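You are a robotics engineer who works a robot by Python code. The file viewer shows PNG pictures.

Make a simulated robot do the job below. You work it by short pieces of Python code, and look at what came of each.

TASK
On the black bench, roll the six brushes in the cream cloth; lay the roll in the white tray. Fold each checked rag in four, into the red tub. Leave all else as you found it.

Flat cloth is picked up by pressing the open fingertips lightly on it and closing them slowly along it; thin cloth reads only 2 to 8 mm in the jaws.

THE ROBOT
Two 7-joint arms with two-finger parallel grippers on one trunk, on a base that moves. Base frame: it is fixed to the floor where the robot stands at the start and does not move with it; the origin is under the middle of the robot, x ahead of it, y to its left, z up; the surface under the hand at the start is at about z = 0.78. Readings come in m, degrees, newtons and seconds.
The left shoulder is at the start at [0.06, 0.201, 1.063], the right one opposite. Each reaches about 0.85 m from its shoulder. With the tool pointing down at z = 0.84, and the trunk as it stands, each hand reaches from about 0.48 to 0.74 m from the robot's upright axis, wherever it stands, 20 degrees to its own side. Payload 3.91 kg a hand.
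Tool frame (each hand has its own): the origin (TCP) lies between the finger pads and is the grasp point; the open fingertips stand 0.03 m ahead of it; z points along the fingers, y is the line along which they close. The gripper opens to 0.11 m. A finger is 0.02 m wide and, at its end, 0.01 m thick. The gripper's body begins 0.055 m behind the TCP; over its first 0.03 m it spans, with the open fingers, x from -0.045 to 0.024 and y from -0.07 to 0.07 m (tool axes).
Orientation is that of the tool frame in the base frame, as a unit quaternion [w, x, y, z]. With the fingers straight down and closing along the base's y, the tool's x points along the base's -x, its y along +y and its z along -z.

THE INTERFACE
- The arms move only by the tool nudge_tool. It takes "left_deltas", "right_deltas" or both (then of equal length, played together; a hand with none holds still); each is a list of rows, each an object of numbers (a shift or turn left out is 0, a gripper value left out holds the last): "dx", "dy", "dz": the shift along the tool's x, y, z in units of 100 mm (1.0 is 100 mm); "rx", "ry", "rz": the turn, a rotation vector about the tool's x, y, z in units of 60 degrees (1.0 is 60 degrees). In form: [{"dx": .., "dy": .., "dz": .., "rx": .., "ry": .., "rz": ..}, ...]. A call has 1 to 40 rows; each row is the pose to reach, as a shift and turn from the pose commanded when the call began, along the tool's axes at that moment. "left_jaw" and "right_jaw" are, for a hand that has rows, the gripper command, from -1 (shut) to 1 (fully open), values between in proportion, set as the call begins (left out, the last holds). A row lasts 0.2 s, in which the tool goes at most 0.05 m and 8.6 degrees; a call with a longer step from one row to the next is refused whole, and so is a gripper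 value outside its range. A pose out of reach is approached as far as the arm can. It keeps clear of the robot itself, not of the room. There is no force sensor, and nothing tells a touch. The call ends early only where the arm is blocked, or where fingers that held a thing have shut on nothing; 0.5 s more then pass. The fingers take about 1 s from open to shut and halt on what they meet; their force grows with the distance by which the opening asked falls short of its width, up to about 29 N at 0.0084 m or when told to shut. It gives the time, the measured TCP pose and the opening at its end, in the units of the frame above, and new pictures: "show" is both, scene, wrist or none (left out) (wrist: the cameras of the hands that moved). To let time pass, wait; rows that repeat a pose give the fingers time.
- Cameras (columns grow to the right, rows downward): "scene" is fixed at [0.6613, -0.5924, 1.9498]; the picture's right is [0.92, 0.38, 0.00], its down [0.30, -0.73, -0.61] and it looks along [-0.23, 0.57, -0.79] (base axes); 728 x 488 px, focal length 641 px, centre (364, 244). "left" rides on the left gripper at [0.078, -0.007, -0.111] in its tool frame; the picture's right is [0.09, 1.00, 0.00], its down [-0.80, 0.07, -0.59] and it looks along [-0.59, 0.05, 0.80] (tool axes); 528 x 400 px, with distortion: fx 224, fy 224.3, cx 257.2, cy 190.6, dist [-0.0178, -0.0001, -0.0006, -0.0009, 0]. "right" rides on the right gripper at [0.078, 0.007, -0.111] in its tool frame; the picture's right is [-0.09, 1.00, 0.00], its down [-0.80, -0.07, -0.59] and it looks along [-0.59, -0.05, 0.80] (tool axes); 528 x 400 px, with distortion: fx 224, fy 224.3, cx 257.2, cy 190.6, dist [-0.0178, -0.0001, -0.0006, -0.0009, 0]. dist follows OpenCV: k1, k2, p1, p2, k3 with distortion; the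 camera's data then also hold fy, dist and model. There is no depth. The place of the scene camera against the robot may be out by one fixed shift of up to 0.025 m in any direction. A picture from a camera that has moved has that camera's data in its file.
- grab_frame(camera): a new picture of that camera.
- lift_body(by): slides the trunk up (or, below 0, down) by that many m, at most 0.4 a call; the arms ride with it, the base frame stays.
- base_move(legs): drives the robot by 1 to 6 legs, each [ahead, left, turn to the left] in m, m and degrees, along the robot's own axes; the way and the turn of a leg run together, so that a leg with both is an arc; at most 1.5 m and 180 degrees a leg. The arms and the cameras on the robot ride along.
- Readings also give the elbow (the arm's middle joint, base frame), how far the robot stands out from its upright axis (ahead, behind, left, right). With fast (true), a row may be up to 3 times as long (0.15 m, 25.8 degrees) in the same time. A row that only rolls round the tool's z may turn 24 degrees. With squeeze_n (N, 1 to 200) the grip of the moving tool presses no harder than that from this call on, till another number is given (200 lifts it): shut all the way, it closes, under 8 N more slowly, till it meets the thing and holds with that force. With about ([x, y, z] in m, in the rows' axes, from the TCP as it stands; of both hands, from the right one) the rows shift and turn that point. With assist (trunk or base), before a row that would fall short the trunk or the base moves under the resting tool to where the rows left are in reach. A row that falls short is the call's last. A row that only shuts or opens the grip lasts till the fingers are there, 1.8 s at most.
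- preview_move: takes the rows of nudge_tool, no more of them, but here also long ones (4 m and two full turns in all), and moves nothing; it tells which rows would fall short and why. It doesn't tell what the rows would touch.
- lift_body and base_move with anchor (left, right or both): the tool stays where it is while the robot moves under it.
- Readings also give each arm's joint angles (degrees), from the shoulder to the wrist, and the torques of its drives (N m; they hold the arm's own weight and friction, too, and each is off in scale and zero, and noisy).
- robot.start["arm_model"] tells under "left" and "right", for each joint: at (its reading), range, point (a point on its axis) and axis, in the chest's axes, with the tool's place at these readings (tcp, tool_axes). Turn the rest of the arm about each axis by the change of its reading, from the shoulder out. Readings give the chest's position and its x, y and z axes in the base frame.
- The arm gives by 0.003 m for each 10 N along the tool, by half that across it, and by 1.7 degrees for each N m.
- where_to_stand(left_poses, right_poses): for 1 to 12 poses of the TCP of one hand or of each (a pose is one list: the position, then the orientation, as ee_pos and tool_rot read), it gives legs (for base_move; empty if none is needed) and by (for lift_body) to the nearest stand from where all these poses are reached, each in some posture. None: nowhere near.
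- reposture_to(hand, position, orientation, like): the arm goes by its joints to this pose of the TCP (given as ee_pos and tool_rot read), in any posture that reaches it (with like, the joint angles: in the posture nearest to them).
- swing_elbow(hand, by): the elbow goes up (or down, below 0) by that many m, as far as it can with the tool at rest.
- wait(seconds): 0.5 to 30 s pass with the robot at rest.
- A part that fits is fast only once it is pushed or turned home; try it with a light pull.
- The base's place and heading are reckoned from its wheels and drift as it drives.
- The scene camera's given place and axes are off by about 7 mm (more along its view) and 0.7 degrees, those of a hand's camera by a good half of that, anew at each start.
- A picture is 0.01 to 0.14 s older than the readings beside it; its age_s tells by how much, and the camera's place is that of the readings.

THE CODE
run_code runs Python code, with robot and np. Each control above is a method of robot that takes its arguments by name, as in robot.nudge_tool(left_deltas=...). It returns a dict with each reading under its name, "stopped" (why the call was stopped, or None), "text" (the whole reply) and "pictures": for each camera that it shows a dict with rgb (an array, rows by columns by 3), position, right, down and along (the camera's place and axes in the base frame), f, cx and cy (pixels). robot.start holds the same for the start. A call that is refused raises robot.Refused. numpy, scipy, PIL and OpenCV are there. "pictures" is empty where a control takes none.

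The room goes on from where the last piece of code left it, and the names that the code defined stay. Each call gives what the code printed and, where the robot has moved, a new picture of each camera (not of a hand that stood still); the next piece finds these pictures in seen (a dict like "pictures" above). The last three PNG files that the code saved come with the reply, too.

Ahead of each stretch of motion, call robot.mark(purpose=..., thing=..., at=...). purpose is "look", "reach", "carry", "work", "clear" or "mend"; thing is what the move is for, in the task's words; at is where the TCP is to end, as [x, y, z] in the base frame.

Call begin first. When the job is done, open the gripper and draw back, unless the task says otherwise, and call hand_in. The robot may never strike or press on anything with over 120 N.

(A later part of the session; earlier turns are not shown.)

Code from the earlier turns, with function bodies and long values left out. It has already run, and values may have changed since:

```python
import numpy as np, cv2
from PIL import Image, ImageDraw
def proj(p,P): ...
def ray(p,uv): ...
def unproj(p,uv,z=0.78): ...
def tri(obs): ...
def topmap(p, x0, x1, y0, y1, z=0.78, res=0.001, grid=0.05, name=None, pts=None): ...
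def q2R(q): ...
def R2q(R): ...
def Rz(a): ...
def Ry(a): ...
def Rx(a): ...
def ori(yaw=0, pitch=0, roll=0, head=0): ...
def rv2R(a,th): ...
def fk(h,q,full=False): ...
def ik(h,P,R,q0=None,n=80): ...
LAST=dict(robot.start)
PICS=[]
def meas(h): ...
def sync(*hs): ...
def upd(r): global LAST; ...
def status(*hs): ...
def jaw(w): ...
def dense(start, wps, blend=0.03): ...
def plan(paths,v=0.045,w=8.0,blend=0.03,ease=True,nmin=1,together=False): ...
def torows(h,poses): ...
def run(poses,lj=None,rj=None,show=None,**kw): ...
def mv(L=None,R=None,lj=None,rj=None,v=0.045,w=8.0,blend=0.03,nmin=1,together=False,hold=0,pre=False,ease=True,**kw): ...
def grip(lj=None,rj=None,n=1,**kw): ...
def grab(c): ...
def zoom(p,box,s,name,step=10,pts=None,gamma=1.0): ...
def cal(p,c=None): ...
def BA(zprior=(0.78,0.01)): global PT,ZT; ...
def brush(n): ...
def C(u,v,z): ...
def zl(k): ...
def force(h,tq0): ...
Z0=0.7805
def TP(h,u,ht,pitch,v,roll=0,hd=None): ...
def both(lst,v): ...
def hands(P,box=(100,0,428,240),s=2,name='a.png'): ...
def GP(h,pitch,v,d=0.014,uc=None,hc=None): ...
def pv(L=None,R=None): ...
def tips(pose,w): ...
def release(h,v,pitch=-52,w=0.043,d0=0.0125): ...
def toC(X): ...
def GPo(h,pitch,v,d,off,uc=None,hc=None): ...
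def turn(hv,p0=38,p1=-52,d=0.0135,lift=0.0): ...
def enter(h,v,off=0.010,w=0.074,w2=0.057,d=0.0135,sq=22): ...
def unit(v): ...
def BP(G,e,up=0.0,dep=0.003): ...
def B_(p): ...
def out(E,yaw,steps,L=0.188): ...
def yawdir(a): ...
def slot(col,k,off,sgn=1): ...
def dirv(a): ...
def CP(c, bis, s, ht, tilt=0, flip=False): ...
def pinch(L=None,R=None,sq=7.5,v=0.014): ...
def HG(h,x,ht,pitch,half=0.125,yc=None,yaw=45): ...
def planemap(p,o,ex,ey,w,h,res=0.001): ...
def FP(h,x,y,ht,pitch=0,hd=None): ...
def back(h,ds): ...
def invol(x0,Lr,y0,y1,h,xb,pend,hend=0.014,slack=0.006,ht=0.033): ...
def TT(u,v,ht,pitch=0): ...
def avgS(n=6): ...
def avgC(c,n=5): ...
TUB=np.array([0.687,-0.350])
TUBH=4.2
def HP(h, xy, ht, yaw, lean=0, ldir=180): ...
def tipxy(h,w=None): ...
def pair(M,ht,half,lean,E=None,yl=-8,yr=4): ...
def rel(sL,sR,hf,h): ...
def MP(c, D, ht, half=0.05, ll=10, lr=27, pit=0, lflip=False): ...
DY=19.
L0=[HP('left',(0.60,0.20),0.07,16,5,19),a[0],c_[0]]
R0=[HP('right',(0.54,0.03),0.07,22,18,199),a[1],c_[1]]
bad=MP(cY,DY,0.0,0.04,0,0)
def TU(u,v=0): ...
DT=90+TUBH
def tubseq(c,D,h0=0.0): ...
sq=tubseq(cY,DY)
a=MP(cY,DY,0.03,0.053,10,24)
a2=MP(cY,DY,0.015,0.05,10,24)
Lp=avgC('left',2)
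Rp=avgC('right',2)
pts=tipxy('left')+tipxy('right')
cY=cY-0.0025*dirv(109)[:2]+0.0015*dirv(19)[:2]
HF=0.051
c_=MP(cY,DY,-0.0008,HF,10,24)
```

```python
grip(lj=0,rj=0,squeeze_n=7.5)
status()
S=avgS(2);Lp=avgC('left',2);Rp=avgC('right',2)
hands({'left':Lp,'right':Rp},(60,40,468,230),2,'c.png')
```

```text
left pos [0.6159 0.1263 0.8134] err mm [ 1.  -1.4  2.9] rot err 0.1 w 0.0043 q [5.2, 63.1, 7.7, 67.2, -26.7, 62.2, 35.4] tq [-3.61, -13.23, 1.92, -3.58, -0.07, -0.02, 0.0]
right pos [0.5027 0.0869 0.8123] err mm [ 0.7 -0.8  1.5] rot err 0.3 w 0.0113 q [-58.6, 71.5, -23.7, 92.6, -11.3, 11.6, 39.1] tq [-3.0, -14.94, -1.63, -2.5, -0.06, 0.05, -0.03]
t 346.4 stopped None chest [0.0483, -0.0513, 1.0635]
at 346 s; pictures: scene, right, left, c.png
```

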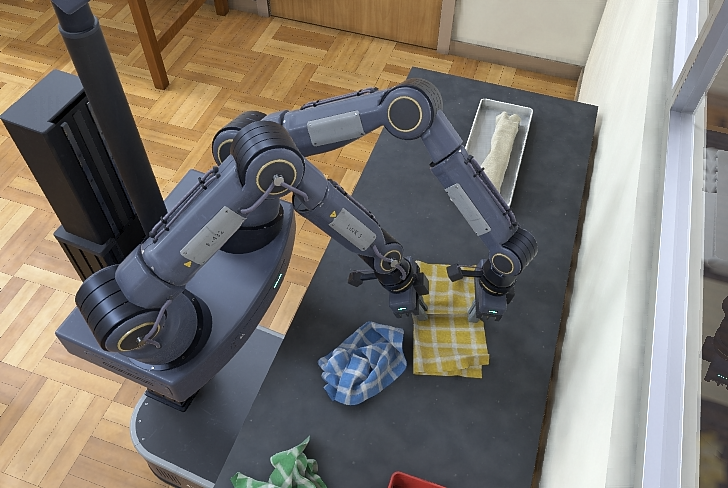

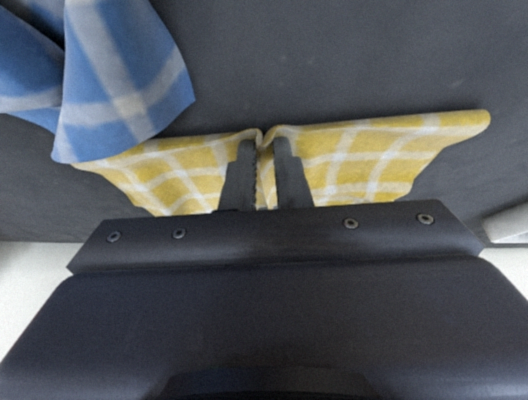

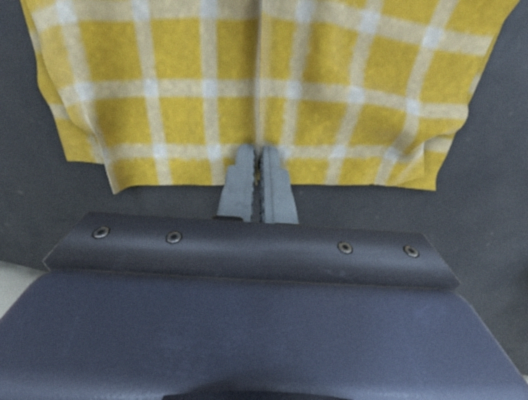

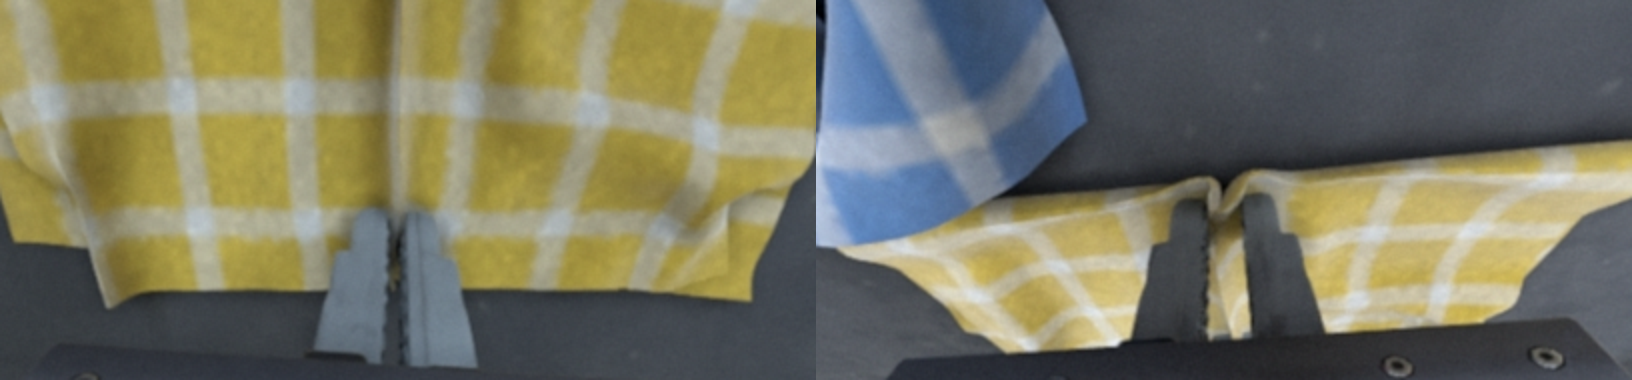

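```python
robot.mark(purpose='work',thing='yellow checked rag',at=[0.52,0.07,1.0])
grip(lj=0,rj=0,squeeze_n=14)
print(LAST['left_gripper_width'],LAST['right_gripper_width'])
sq=[MP(cY,DY,0.03,HF,10,24),MP(cY,DY,0.10,HF,10,24),MP(cY+[0.01,-0.005],DY+5,0.17,HF,11,23,3)]
mv(L=[p[0] for p in sq],R=[p[1] for p in sq],together=True,v=0.022)
status()
S=avgS(2);Lp=avgC('left',2);Rp=avgC('right',2)
zoom(S,(360,200,560,380),5,'a.png',20)
```

```text
0.0035 0.0094
left pos [0.6235 0.1281 0.9818] err mm [ 0.6 -0.8  0.5] rot err 0.1 w 0.0035 q [2.2, 48.7, 11.4, 62.1, -20.4, 80.7, 37.1] tq [-4.59, -14.96, 3.56, -7.35, 0.2, 0.14, 0.01]
right pos [0.5144 0.0775 0.9817] err mm [ 0.6 -1.6  0.1] rot err 0.2 w 0.007 q [-59.2, 50.4, -21.2, 89.2, -14.2, 36.2, 28.4] tq [-3.91, -13.66, -0.98, -5.97, -0.1, -0.31, 0.01]
t 349.5 stopped None chest [0.0488, -0.0512, 1.0635]
at 350 s; pictures: scene, right, left, a.png
```

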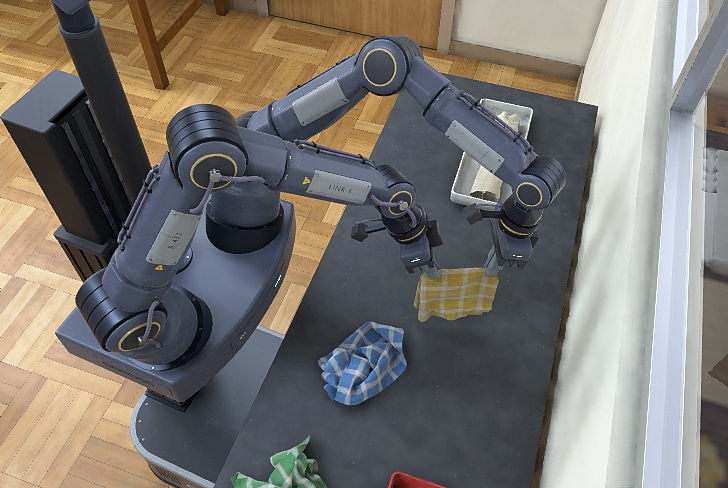

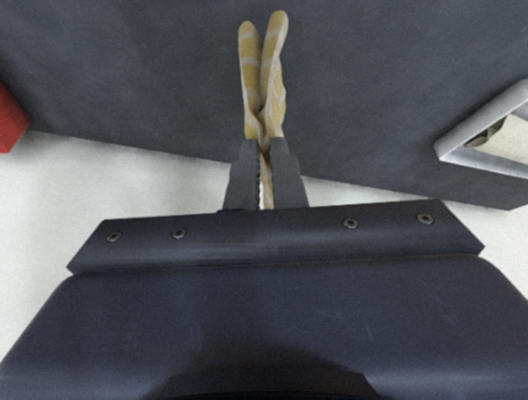

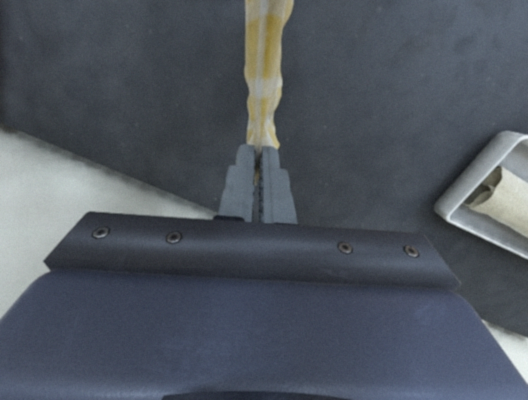

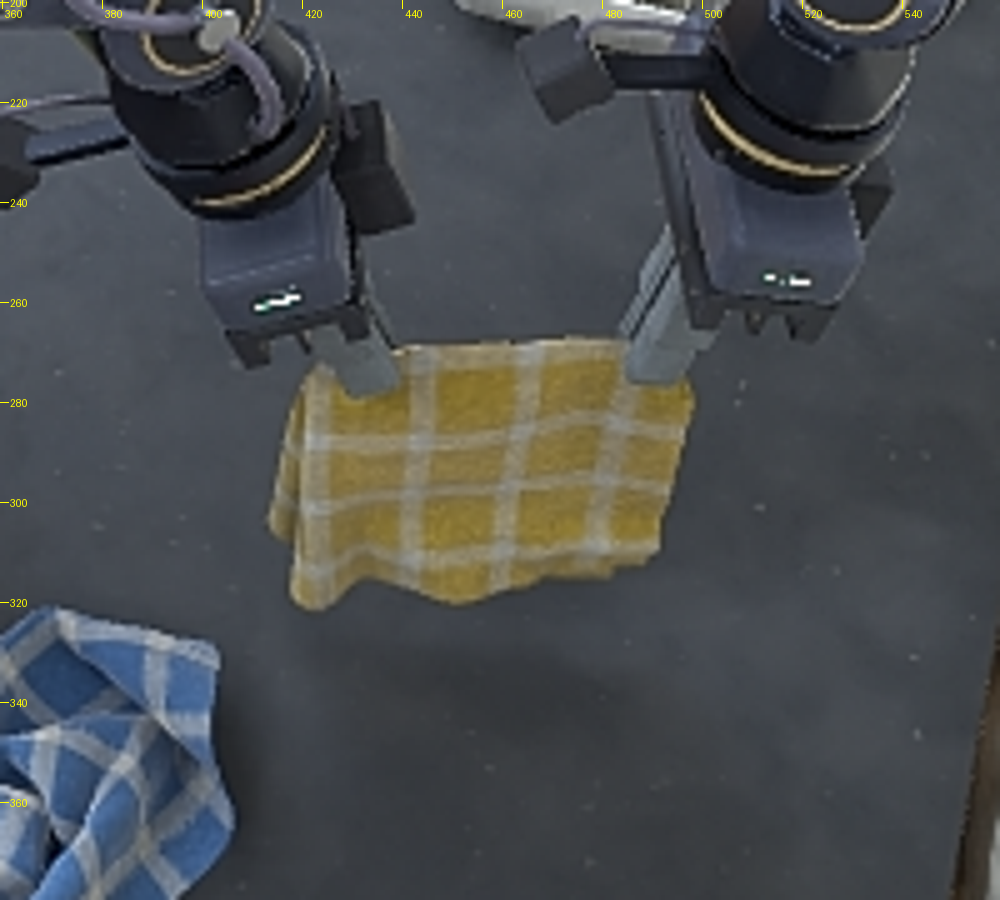

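```python
sq=[MP((0.61,-0.03),50,0.235,HF,14,20,18),MP(TU(0.0,0.15),82,0.245,HF,16,18,34),MP(TU(0.05,0.02),DT,0.235,HF,17,17,42),MP(TU(0.055),DT,0.19,HF,17,17,42),MP(TU(0.055),DT,0.15,HF,17,17,42)]
Lw=[p[0] for p in sq];Rw=[p[1] for p in sq]
r=mv(L=Lw,R=Rw,together=True,v=0.035,w=7,pre=True)
if 'every row' in r['text']:
    robot.mark(purpose='carry',thing='yellow checked rag',at=[0.64,-0.40,0.84])
    mv(L=Lw,R=Rw,together=True,v=0.035,w=7)
    status()
    Lp=avgC('left',2);Rp=avgC('right',2)
```

```text
19 rows: every row is in reach
left pos [ 0.719  -0.2874  0.9534] err mm [ 0.7 -1.4 -0.8] rot err 0.1 w 0.0031 q [-44.7, 80.8, -21.2, 40.4, -16.9, 31.0, 139.5] tq [-4.03, -18.14, -1.68, -10.19, -0.26, -0.48, 0.09]
right pos [ 0.7275 -0.408   0.9545] err mm [ 0.4 -1.7  0. ] rot err 0.3 w 0.0031 q [36.3, 49.1, 29.2, 67.1, -6.4, 33.0, -126.8] tq [-5.59, -19.5, 3.62, -5.06, 0.18, -0.58, -0.02]
t 355.8 stopped None chest [0.0492, -0.0541, 1.063]
at 356 s; pictures: scene, right, left
```

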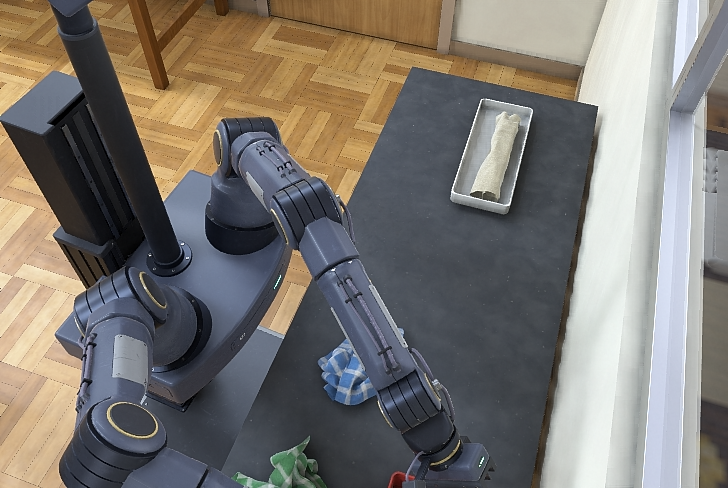

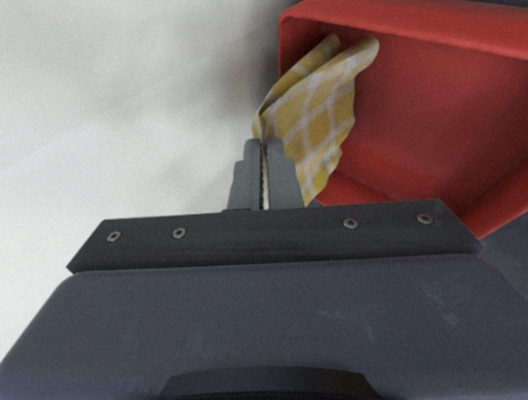

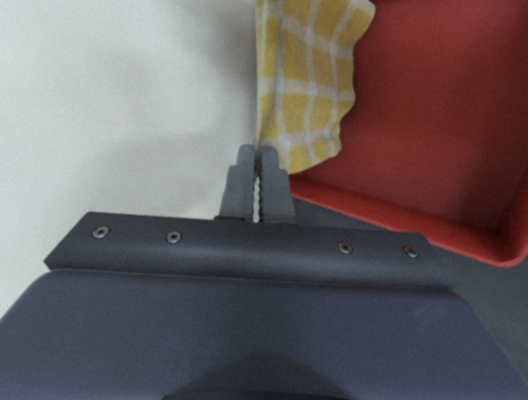

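```python
def toT(X): 
    X=np.asarray(X);return np.round(np.r_[(Rz(-TUBH)@np.r_[X[:2]-TUB,0])[:2],X[2]-Z0],3)
zoom(Lp,(220,0,420,220),4,'a.png',10);zoom(Rp,(220,0,420,220),4,'b.png',10)
for a,b_ in (((375,8),(378,45)),((352,100),(341,151))):
    X,er=tri([(Lp,a),(Rp,b_)]);print(toT(X),er)
for uv in ((378,45),(337,36)):
    print([toT(unproj(Rp,uv,Z0+h)) for h in (0.01,0.02,0.03,0.04)])
print([toT(unproj(Lp,(338,154),Z0+h)) for h in (0.01,0.02,0.03,0.04)])
print('rim',toT(unproj(Rp,(279,14),0.855)),toT(unproj(Lp,(524,266),0.855)),toT(unproj(Lp,(295,194),0.855)),toT(unproj(Rp,(283,100),0.855)))
```

```text
[ 0.04  -0.075  0.023] [array([-0.6,  0.1]), array([0.6, 0. ])]
[0.031 0.007 0.065] [array([-2.2, -0.1]), array([1.8, 0.3])]
[array([ 0.044, -0.069,  0.01 ]), array([ 0.041, -0.073,  0.02 ]), array([ 0.038, -0.077,  0.03 ]), array([ 0.035, -0.082,  0.04 ])]
[array([ 0.083, -0.069,  0.01 ]), array([ 0.079, -0.074,  0.02 ]), array([ 0.074, -0.078,  0.03 ]), array([ 0.069, -0.082,  0.04 ])]
[array([0.052, 0.061, 0.01 ]), array([0.048, 0.06 , 0.02 ]), array([0.044, 0.058, 0.03 ]), array([0.041, 0.057, 0.04 ])]
rim [ 0.102 -0.103  0.075] [-0.101  0.097  0.075] [0.064 0.1   0.075] [ 0.099 -0.033  0.075]
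at 356 s; pictures: a.png, b.png
```

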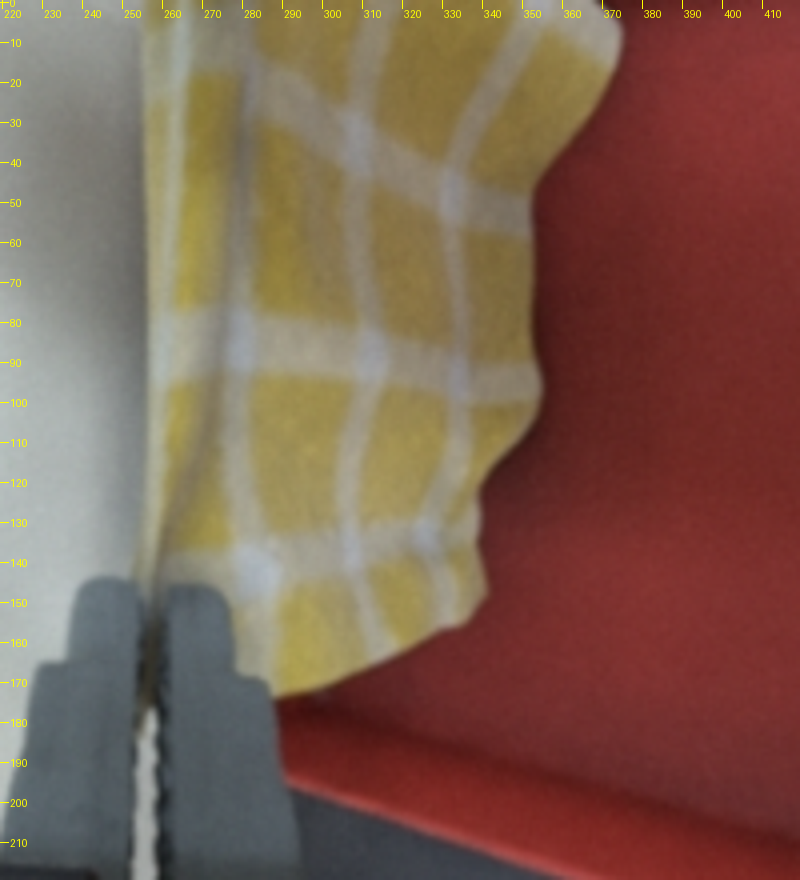

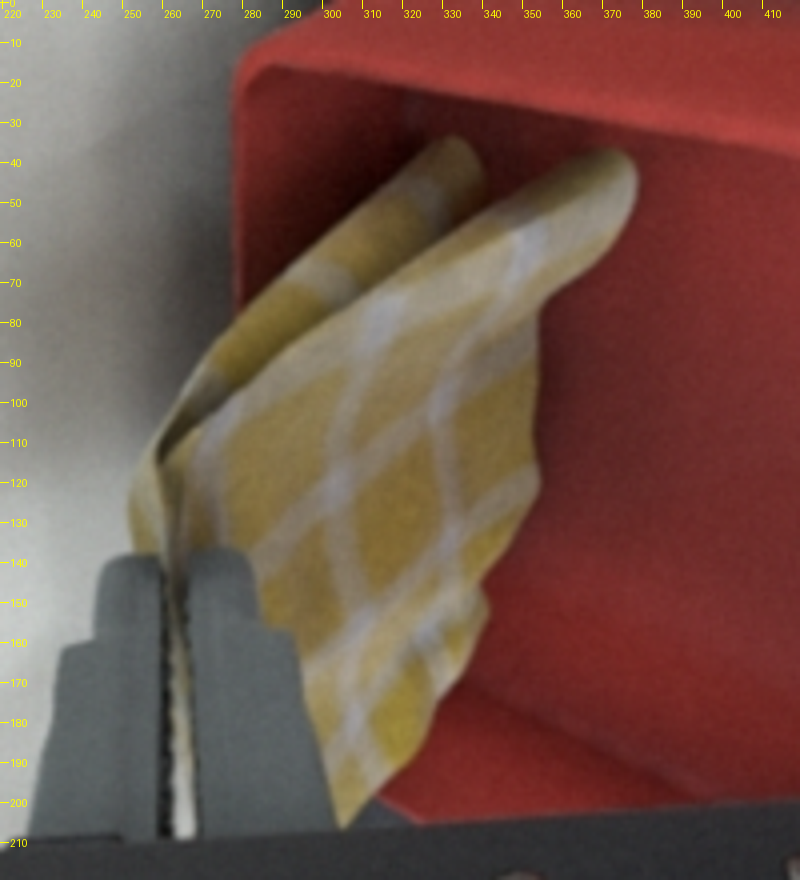

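```python
def laytub(seq,v=0.006,**kw):
    sq=[MP(TU(u,v),DT,h,HF,17,17,p) for u,h,p in seq];return dict(L=[p[0] for p in sq],R=[p[1] for p in sq],together=True,**kw)
a=laytub([(0.083,0.143,46),(0.083,0.129,46),(0.060,0.117,42),(0.030,0.097,35),(-0.005,0.069,27),(-0.034,0.042,19),(-0.045,0.027,16)])
r=mv(**a,v=0.014,w=5,blend=0.008,pre=True)
if 'every row' in r['text']:
    robot.mark(purpose='carry',thing='yellow checked rag',at=list(np.round(a['R'][-1][0],3)))
    mv(**a,v=0.014,w=5,blend=0.008)
    status()
    Lp=avgC('left',2);Rp=avgC('right',2)
    hands({'left':Lp,'right':Rp},(60,0,468,230),2,'c.png')
```

```text
15 rows: every row is in reach
left pos [ 0.6301 -0.2875  0.8371] err mm [ 0.7 -1.  -0.3] rot err 0.3 w 0.0031 q [-38.7, 83.8, -6.5, 46.1, -10.8, 39.7, 135.9] tq [-4.18, -18.14, 0.71, -9.08, 0.08, -0.29, 0.02]
right pos [ 0.6388 -0.4078  0.8375] err mm [ 0.6 -1.  -0.2] rot err 0.2 w 0.0027 q [31.5, 52.7, 14.2, 71.0, -9.5, 44.1, -117.5] tq [-5.48, -18.55, 2.69, -4.67, 0.17, -0.1, -0.02]
t 359.1 stopped None chest [0.0492, -0.054, 1.0636]
at 359 s; pictures: scene, right, left, c.png
```

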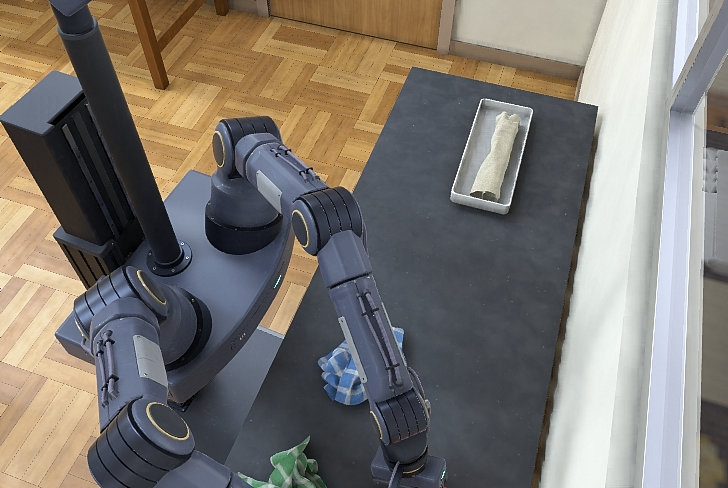

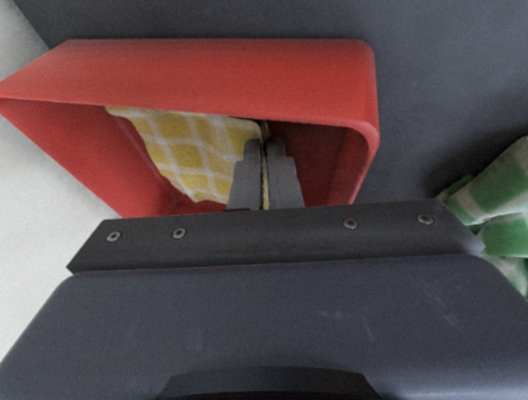

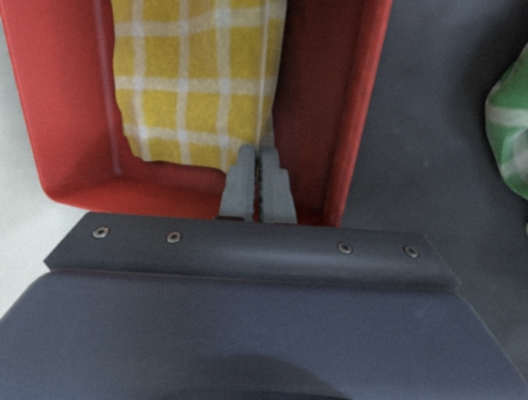

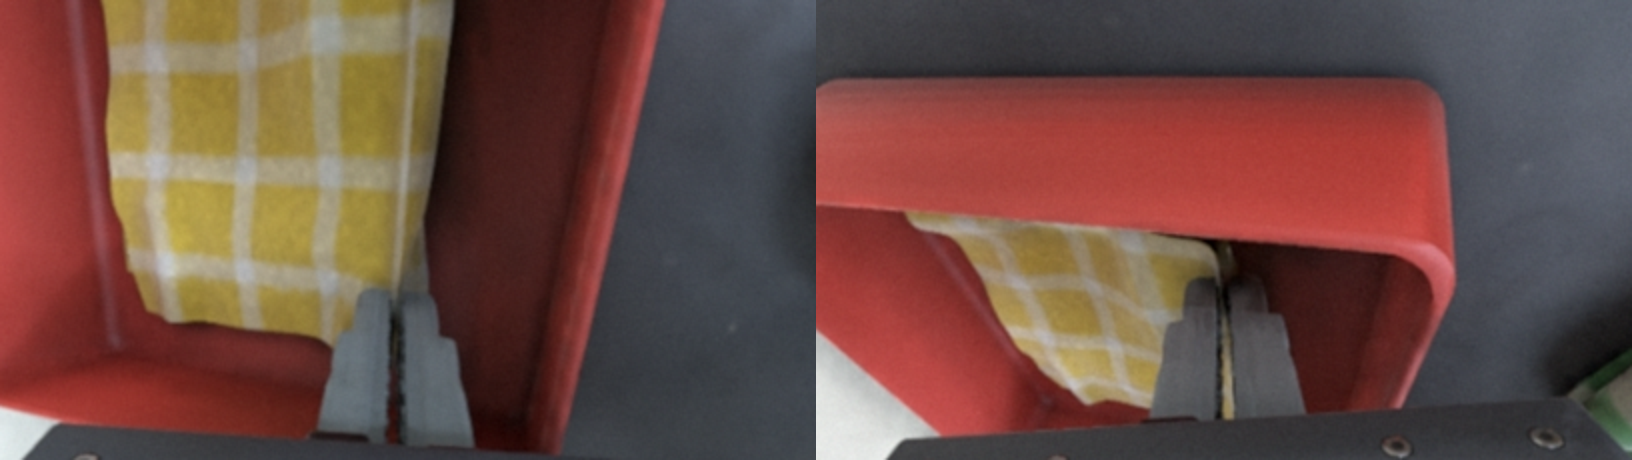

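```python
robot.mark(purpose='clear',thing='yellow checked rag',at=[0.63,-0.40,0.95])
rows=[MP(TU(u,0.006),DT,h,HF,17,17,p) for u,h,p in [(-0.049,0.025,15),(-0.050,0.025,15),(-0.050,0.025,15),(-0.050,0.03,15),(-0.050,0.045,15),(-0.050,0.075,14),(-0.05,0.105,12),(-0.05,0.125,10)]]
run({'left':[r_[0] for r_ in rows],'right':[r_[1] for r_ in rows]},lj=0.02,rj=0.02,squeeze_n=200)
status()
Lp=avgC('left',3);Rp=avgC('right',3);S=avgS(3)
topmap(Lp,0.56,0.82,-0.48,-0.22,z=0.79,res=0.0004,name='a.png',grid=0.02)
topmap(Rp,0.56,0.82,-0.48,-0.22,z=0.79,res=0.0004,name='b.png',grid=0.02)
```

```text
left pos [ 0.628  -0.2872  0.9355] err mm [ 0.7 -0.6 -0.6] rot err 0.1 w 0.0203 q [-38.9, 77.4, -3.7, 39.1, -7.2, 57.2, 133.2] tq [-4.44, -18.13, 0.94, -8.79, 0.09, -0.43, 0.05]
right pos [ 0.6373 -0.4087  0.9364] err mm [ 1.2 -1.7  0. ] rot err 0.4 w 0.0199 q [26.1, 45.3, 13.2, 64.8, -9.9, 62.5, -110.9] tq [-5.44, -18.18, 2.65, -4.89, 0.32, -0.16, -0.07]
t 361.3 stopped None chest [0.0493, -0.054, 1.0636]
at 361 s; pictures: scene, right, left, a.png, b.png
```

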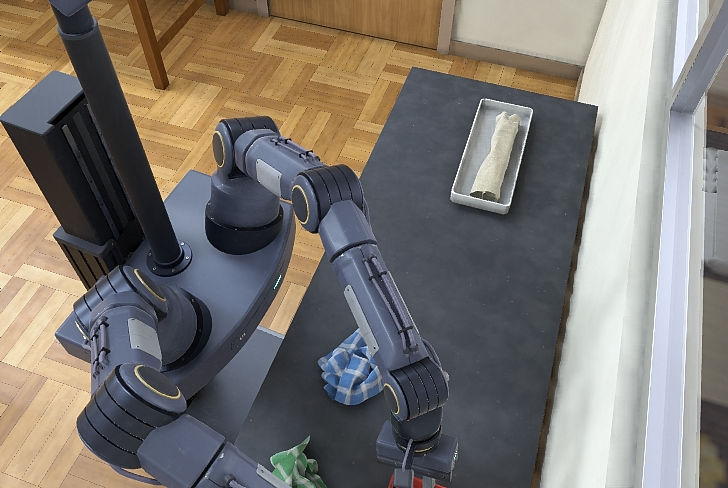

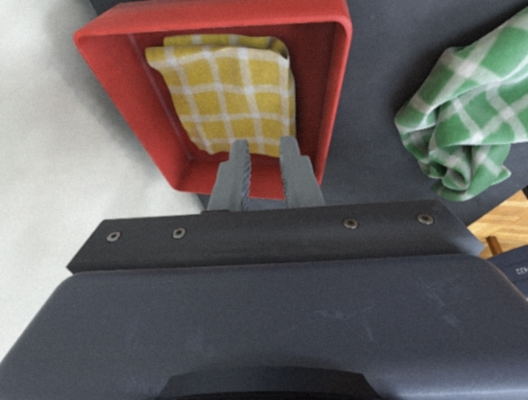

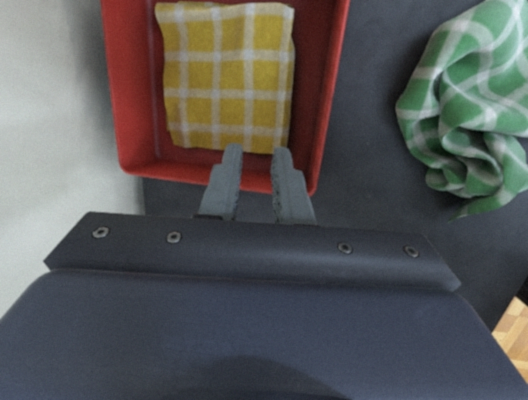

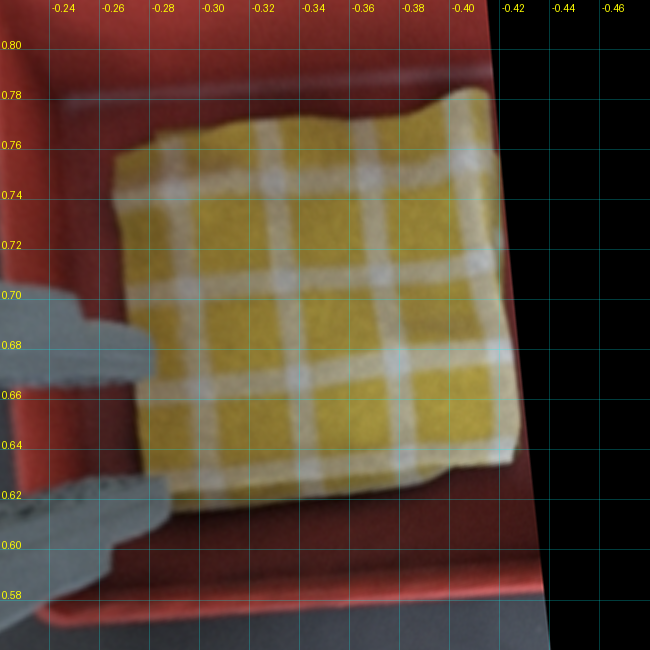

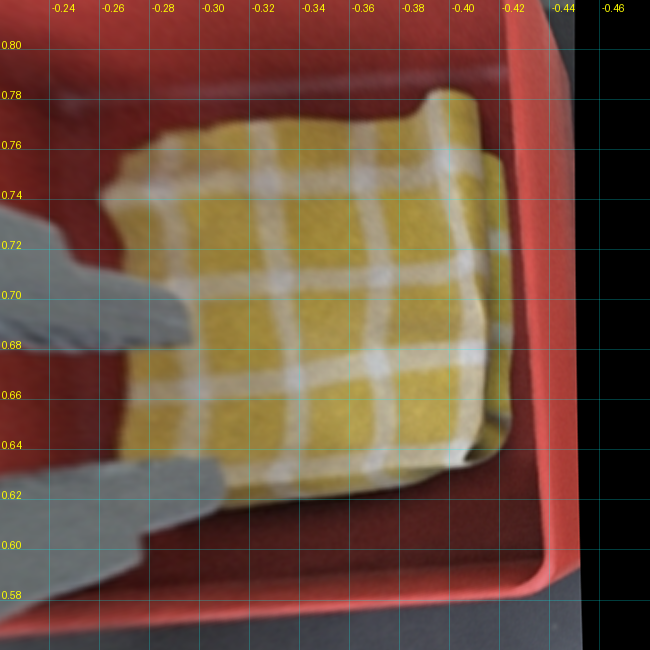

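```python
def views(X,i0=0,mind=0.012,maxd=0.45):
    out=[];last=[]
    for i,p in enumerate(PICS):
        if i<i0 or p['cam']=='scene': continue
        q=cal(p);d=np.dot(X-q['position'],q['along'])
        if d<=0.03 or np.linalg.norm(X-q['position'])>maxd: continue
        uv=proj(q,X)
        if 10<uv[0]<518 and 5<uv[1]<190 and all(np.linalg.norm(q['position']-l)>mind for l in last):
            out.append((i,p['cam'],np.round(uv),np.round(q['position'],2)));last.append(q['position'])
    return out
V=views(np.array([0.44,-0.06,0.80]),maxd=0.5)
for v in V: print(v)
ims=[PICS[v[0]]['rgb'][:220] for v in V][-12:]
while len(ims)%3: ims.append(np.zeros_like(ims[0]))
Image.fromarray(np.vstack([np.hstack(ims[i:i+3]) for i in range(0,len(ims),3)])).save('a.png')
```

```text
(5, 'right', array([153., 177.]), array([ 0.33, -0.19,  0.99]))
(14, 'right', array([414., 128.]), array([ 0.57, -0.14,  0.98]))
(170, 'right', array([356.,  88.]), array([ 0.55, -0.13,  1.08]))
at 361 s; pictures: a.png
```

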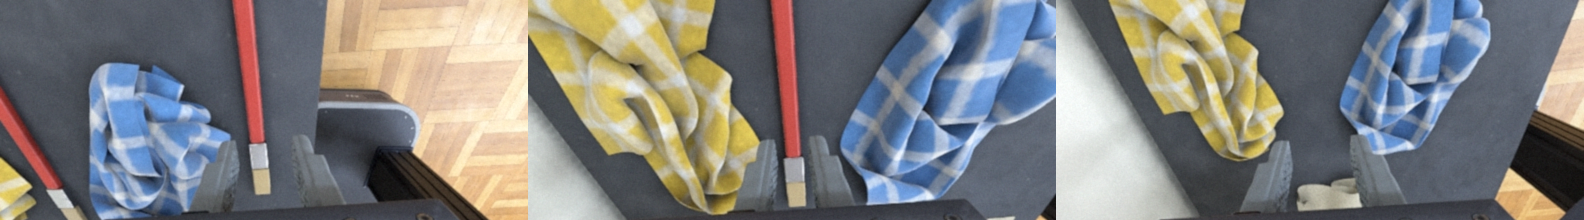

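```python
B5=cal(PICS[5]);B14=cal(PICS[14]);B170=cal(PICS[170])
zoom(B5,(70,50,250,220),6,'a.png',10)
zoom(B14,(300,0,528,215),5,'b.png',10)
V2=views(np.array([0.48,0.04,0.80]),i0=190,maxd=0.3)
print(V2)
ims=[PICS[v[0]]['rgb'][:220] for v in V2][-6:]
while len(ims)%3: ims.append(np.zeros_like(ims[0]))
Image.fromarray(np.vstack([np.hstack(ims[i:i+3]) for i in range(0,len(ims),3)])).save('c.png')
```

```text
[(255, 'left', array([93., 37.]), array([0.31, 0.12, 0.96])), (257, 'right', array([374.,  15.]), array([ 0.38, -0.09,  0.96])), (275, 'right', array([183., 101.]), array([0.39, 0.06, 0.9 ])), (281, 'right', array([182., 118.]), array([0.4 , 0.05, 0.88]))]
at 361 s; pictures: a.png, b.png, c.png
```

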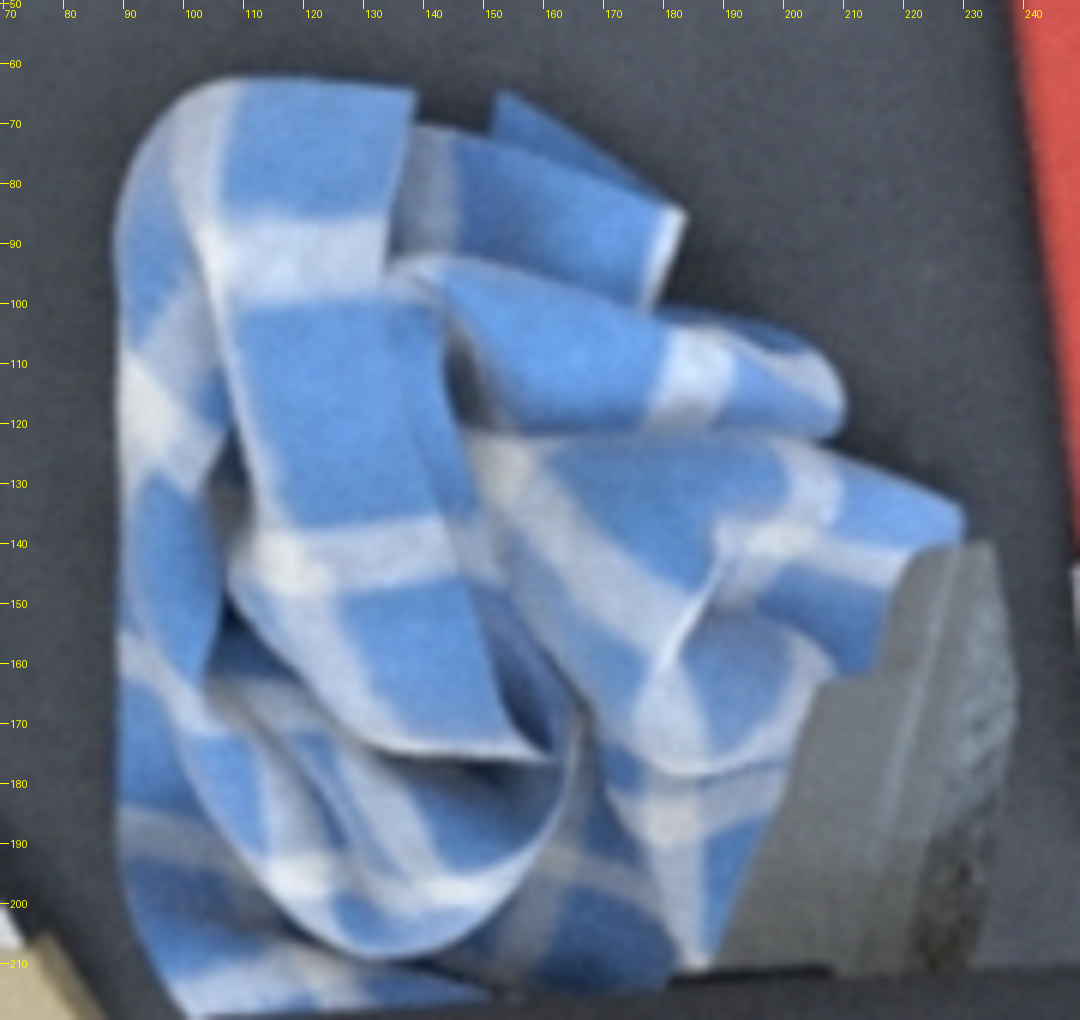

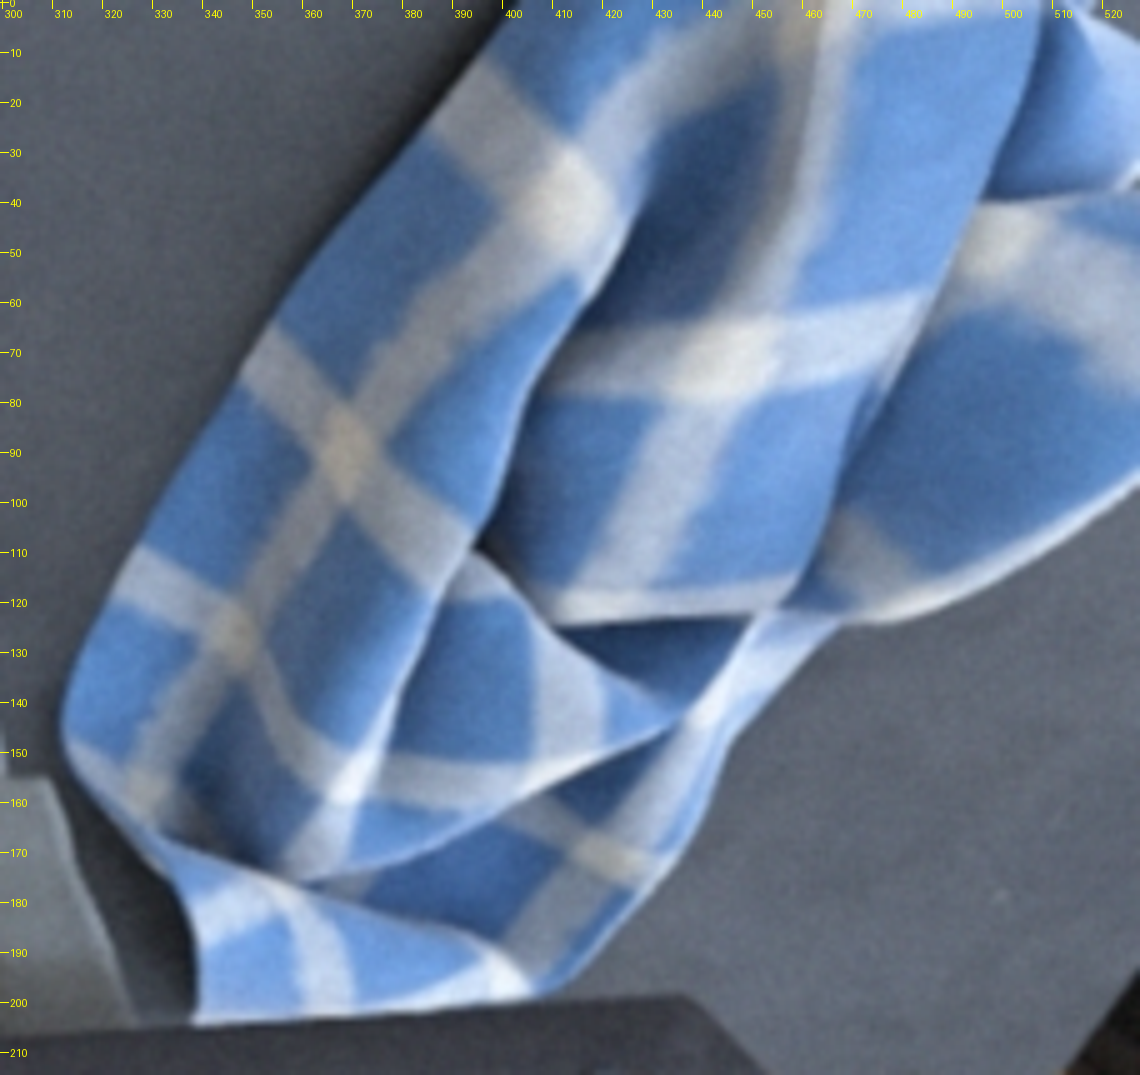

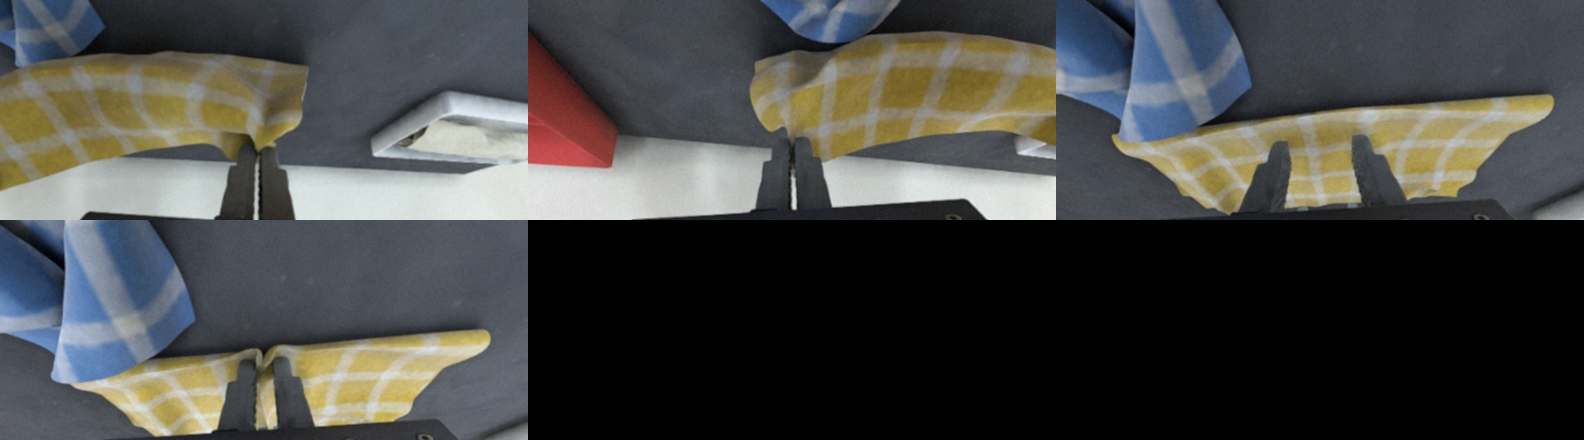

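```python
A275=cal(PICS[275]);A281=cal(PICS[281]);A255=cal(PICS[255])
iL=[i for i,p in enumerate(PICS) if p['cam']=='left' and abs(p['position'][2]-1.11)<0.02 and abs(p['position'][1]-0.235)<0.02][0]
AL=cal(PICS[iL])
im=[zoom(A275,(0,0,220,170),3,None,20),zoom(A281,(0,0,220,170),3,None,20)]
Image.fromarray(np.hstack([np.array(i) for i in im])).save('a.png')
zoom(AL,(195,150,285,230),10,'b.png',10)
iS=[i for i,p in enumerate(PICS) if p['cam']=='scene' and i>iL][2];AS=cal(PICS[iS])
zoom(AS,(350,310,420,370),14,'c.png',10)
```

```text
at 361 s; pictures: a.png, b.png, c.png
```

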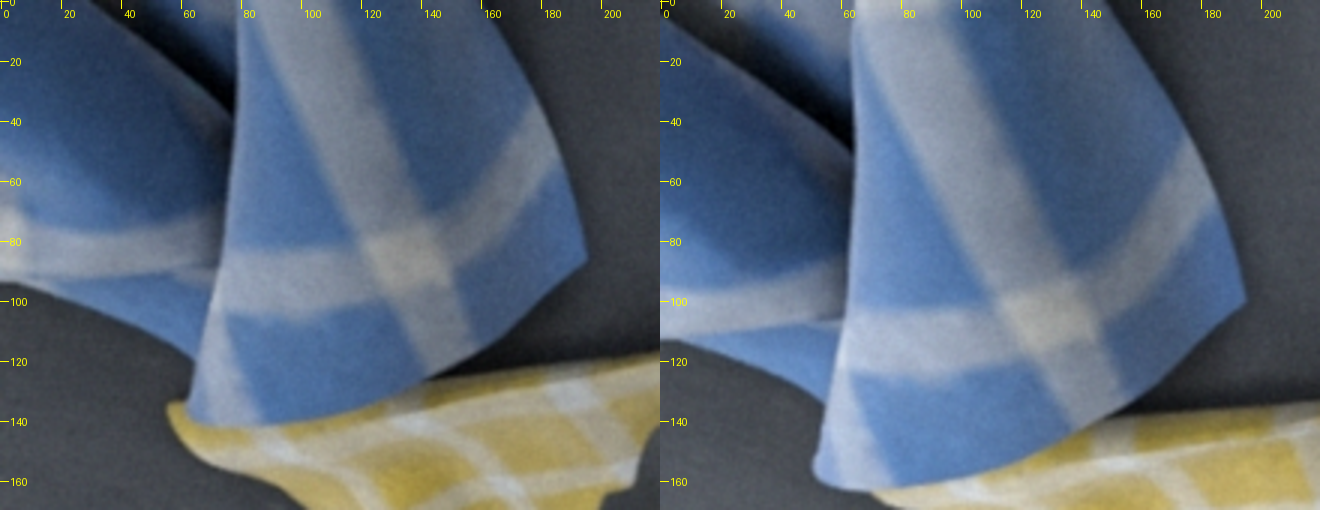

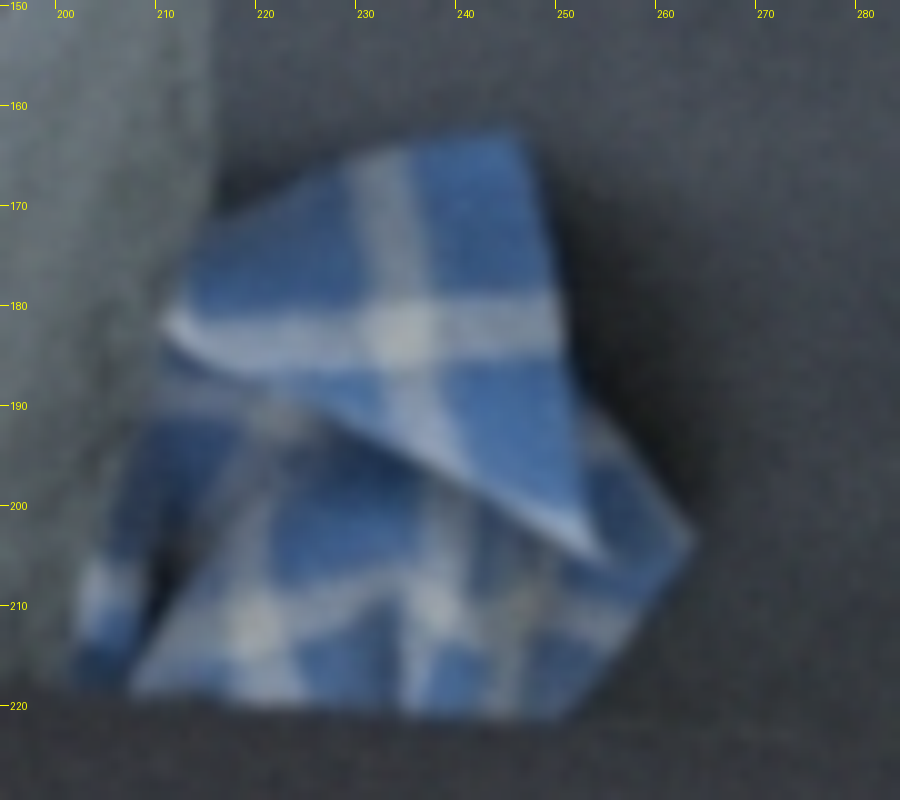

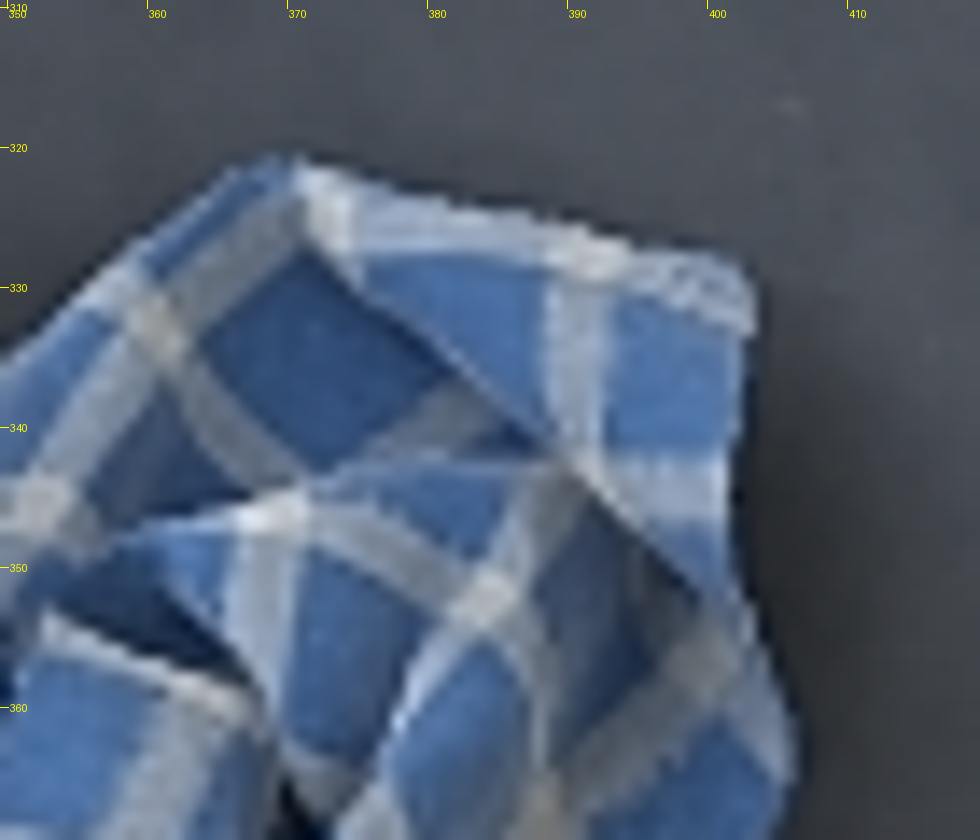

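```python
for n,o in dict(tip=[(A275,(195,86)),(A281,(195,100)),(AL,(246,162.5))],cross=[(A275,(134,85)),(A281,(129,105)),(AL,(234.5,183)),(AS,(391.5,328))],
   e2s1=[(A275,(150,121)),(A281,(144,140)),(AL,(251,182))],e1s1=[(A275,(183,45)),(A281,(180,57)),(AL,(232,164.5))],e2s2=[(A275,(75,141)),(A281,(65,162)),(AL,(254,203)),(AS,(401,344))]).items():
    X,er=tri(o);print(n,np.round(X-[0,0,Z0],3),er)
```

```text
tip [ 0.485  0.044 -0.001] [array([ 0.7, -0.3]), array([ 0.3, -0.3]), array([0.1, 0.4])]
cross [0.469 0.021 0.028] [array([1.5, 1.3]), array([0.8, 0.7]), array([0.3, 0. ]), array([-0.6,  0.2])]
e2s1 [0.496 0.022 0.022] [array([-0.8,  0.5]), array([ 1.6, -0.8]), array([-0. ,  0.2])]
e1s1 [ 0.462  0.038 -0.   ] [array([ 0.2, -1.3]), array([1.8, 0. ]), array([0.3, 0.6])]
e2s2 [ 0.502 -0.011  0.037] [array([2.7, 1.2]), array([3.2, 1.1]), array([-0.8,  0.5]), array([-0.3,  0.7])]
at 361 s; pictures: none, as the robot has not moved
```

```python
c1=np.array([0.480,0.032])
robot.mark(purpose='reach',thing='blue checked rag',at=[0.48,0.032,0.81])
mv(L=[HP('left',(0.60,-0.20),0.15,75,12,120),HP('left',(0.49,0.0),0.10,22),HP('left',c1,0.05,15)],lj=0.03,v=0.047,w=8.3)
status('left')
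Lp=avgC('left',3);S=avgS(3)
topmap(Lp,0.41,0.55,-0.05,0.09,z=0.781,res=0.00025,name='a.png',grid=0.02,pts=tipxy('left'))
```

```text
left pos [0.4825 0.0336 0.8601] err mm [ 1.  -0.2 -0.1] rot err 0.4 w 0.03 q [-13.4, 45.1, 3.1, 106.4, -35.0, 39.9, 60.8] tq [-3.51, -11.27, 2.55, -5.29, -0.08, -0.07, 0.01]
t 364.8 stopped None chest [0.0489, -0.0531, 1.063]
at 365 s; pictures: scene, left, a.png
```

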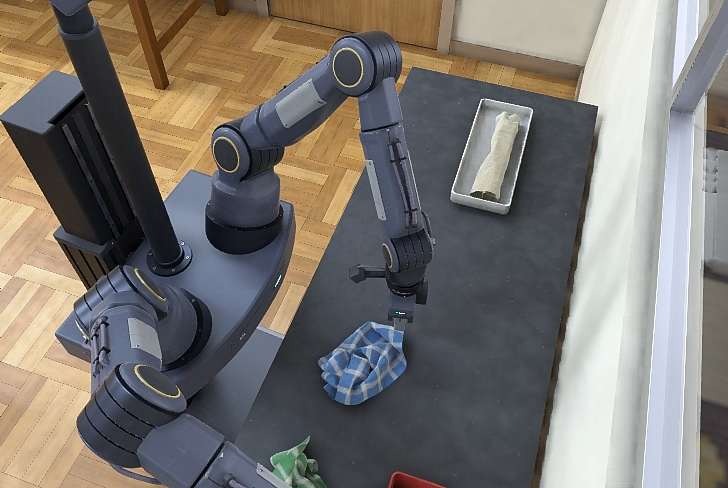

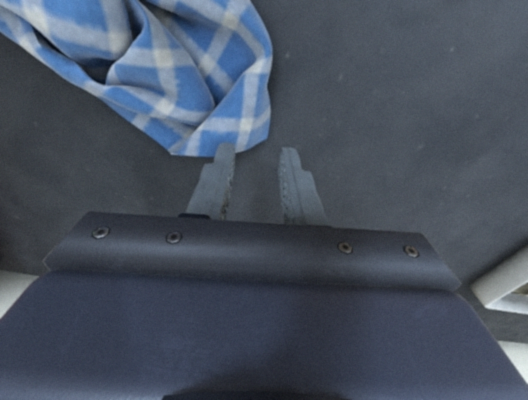

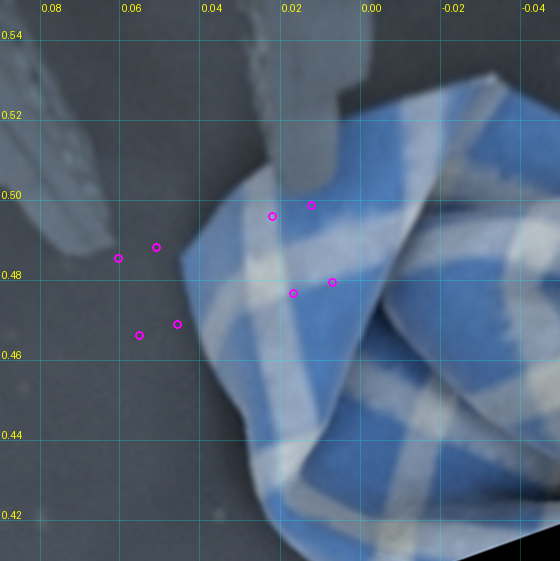

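```python
c1=np.array([0.4785,0.0295])
mv(L=[HP('left',c1,0.03,15),HP('left',c1,-0.0012,15)],lj=0.035,v=0.011,blend=0.005)
status('left')
Lp=avgC('left',3)
topmap(Lp,0.41,0.55,-0.05,0.09,z=0.781,res=0.00025,name='a.png',grid=0.02,pts=tipxy('left'))
```

```text
left pos [0.4812 0.0306 0.812 ] err mm [ 1.2 -0.7  3. ] rot err 0.3 w 0.0347 q [-13.8, 52.1, -0.1, 105.8, -37.5, 32.8, 63.2] tq [-2.95, -8.05, 2.11, -2.77, 0.08, -0.19, -0.02]
t 366.3 stopped None chest [0.0484, -0.053, 1.0633]
at 366 s; pictures: scene, left, a.png
```

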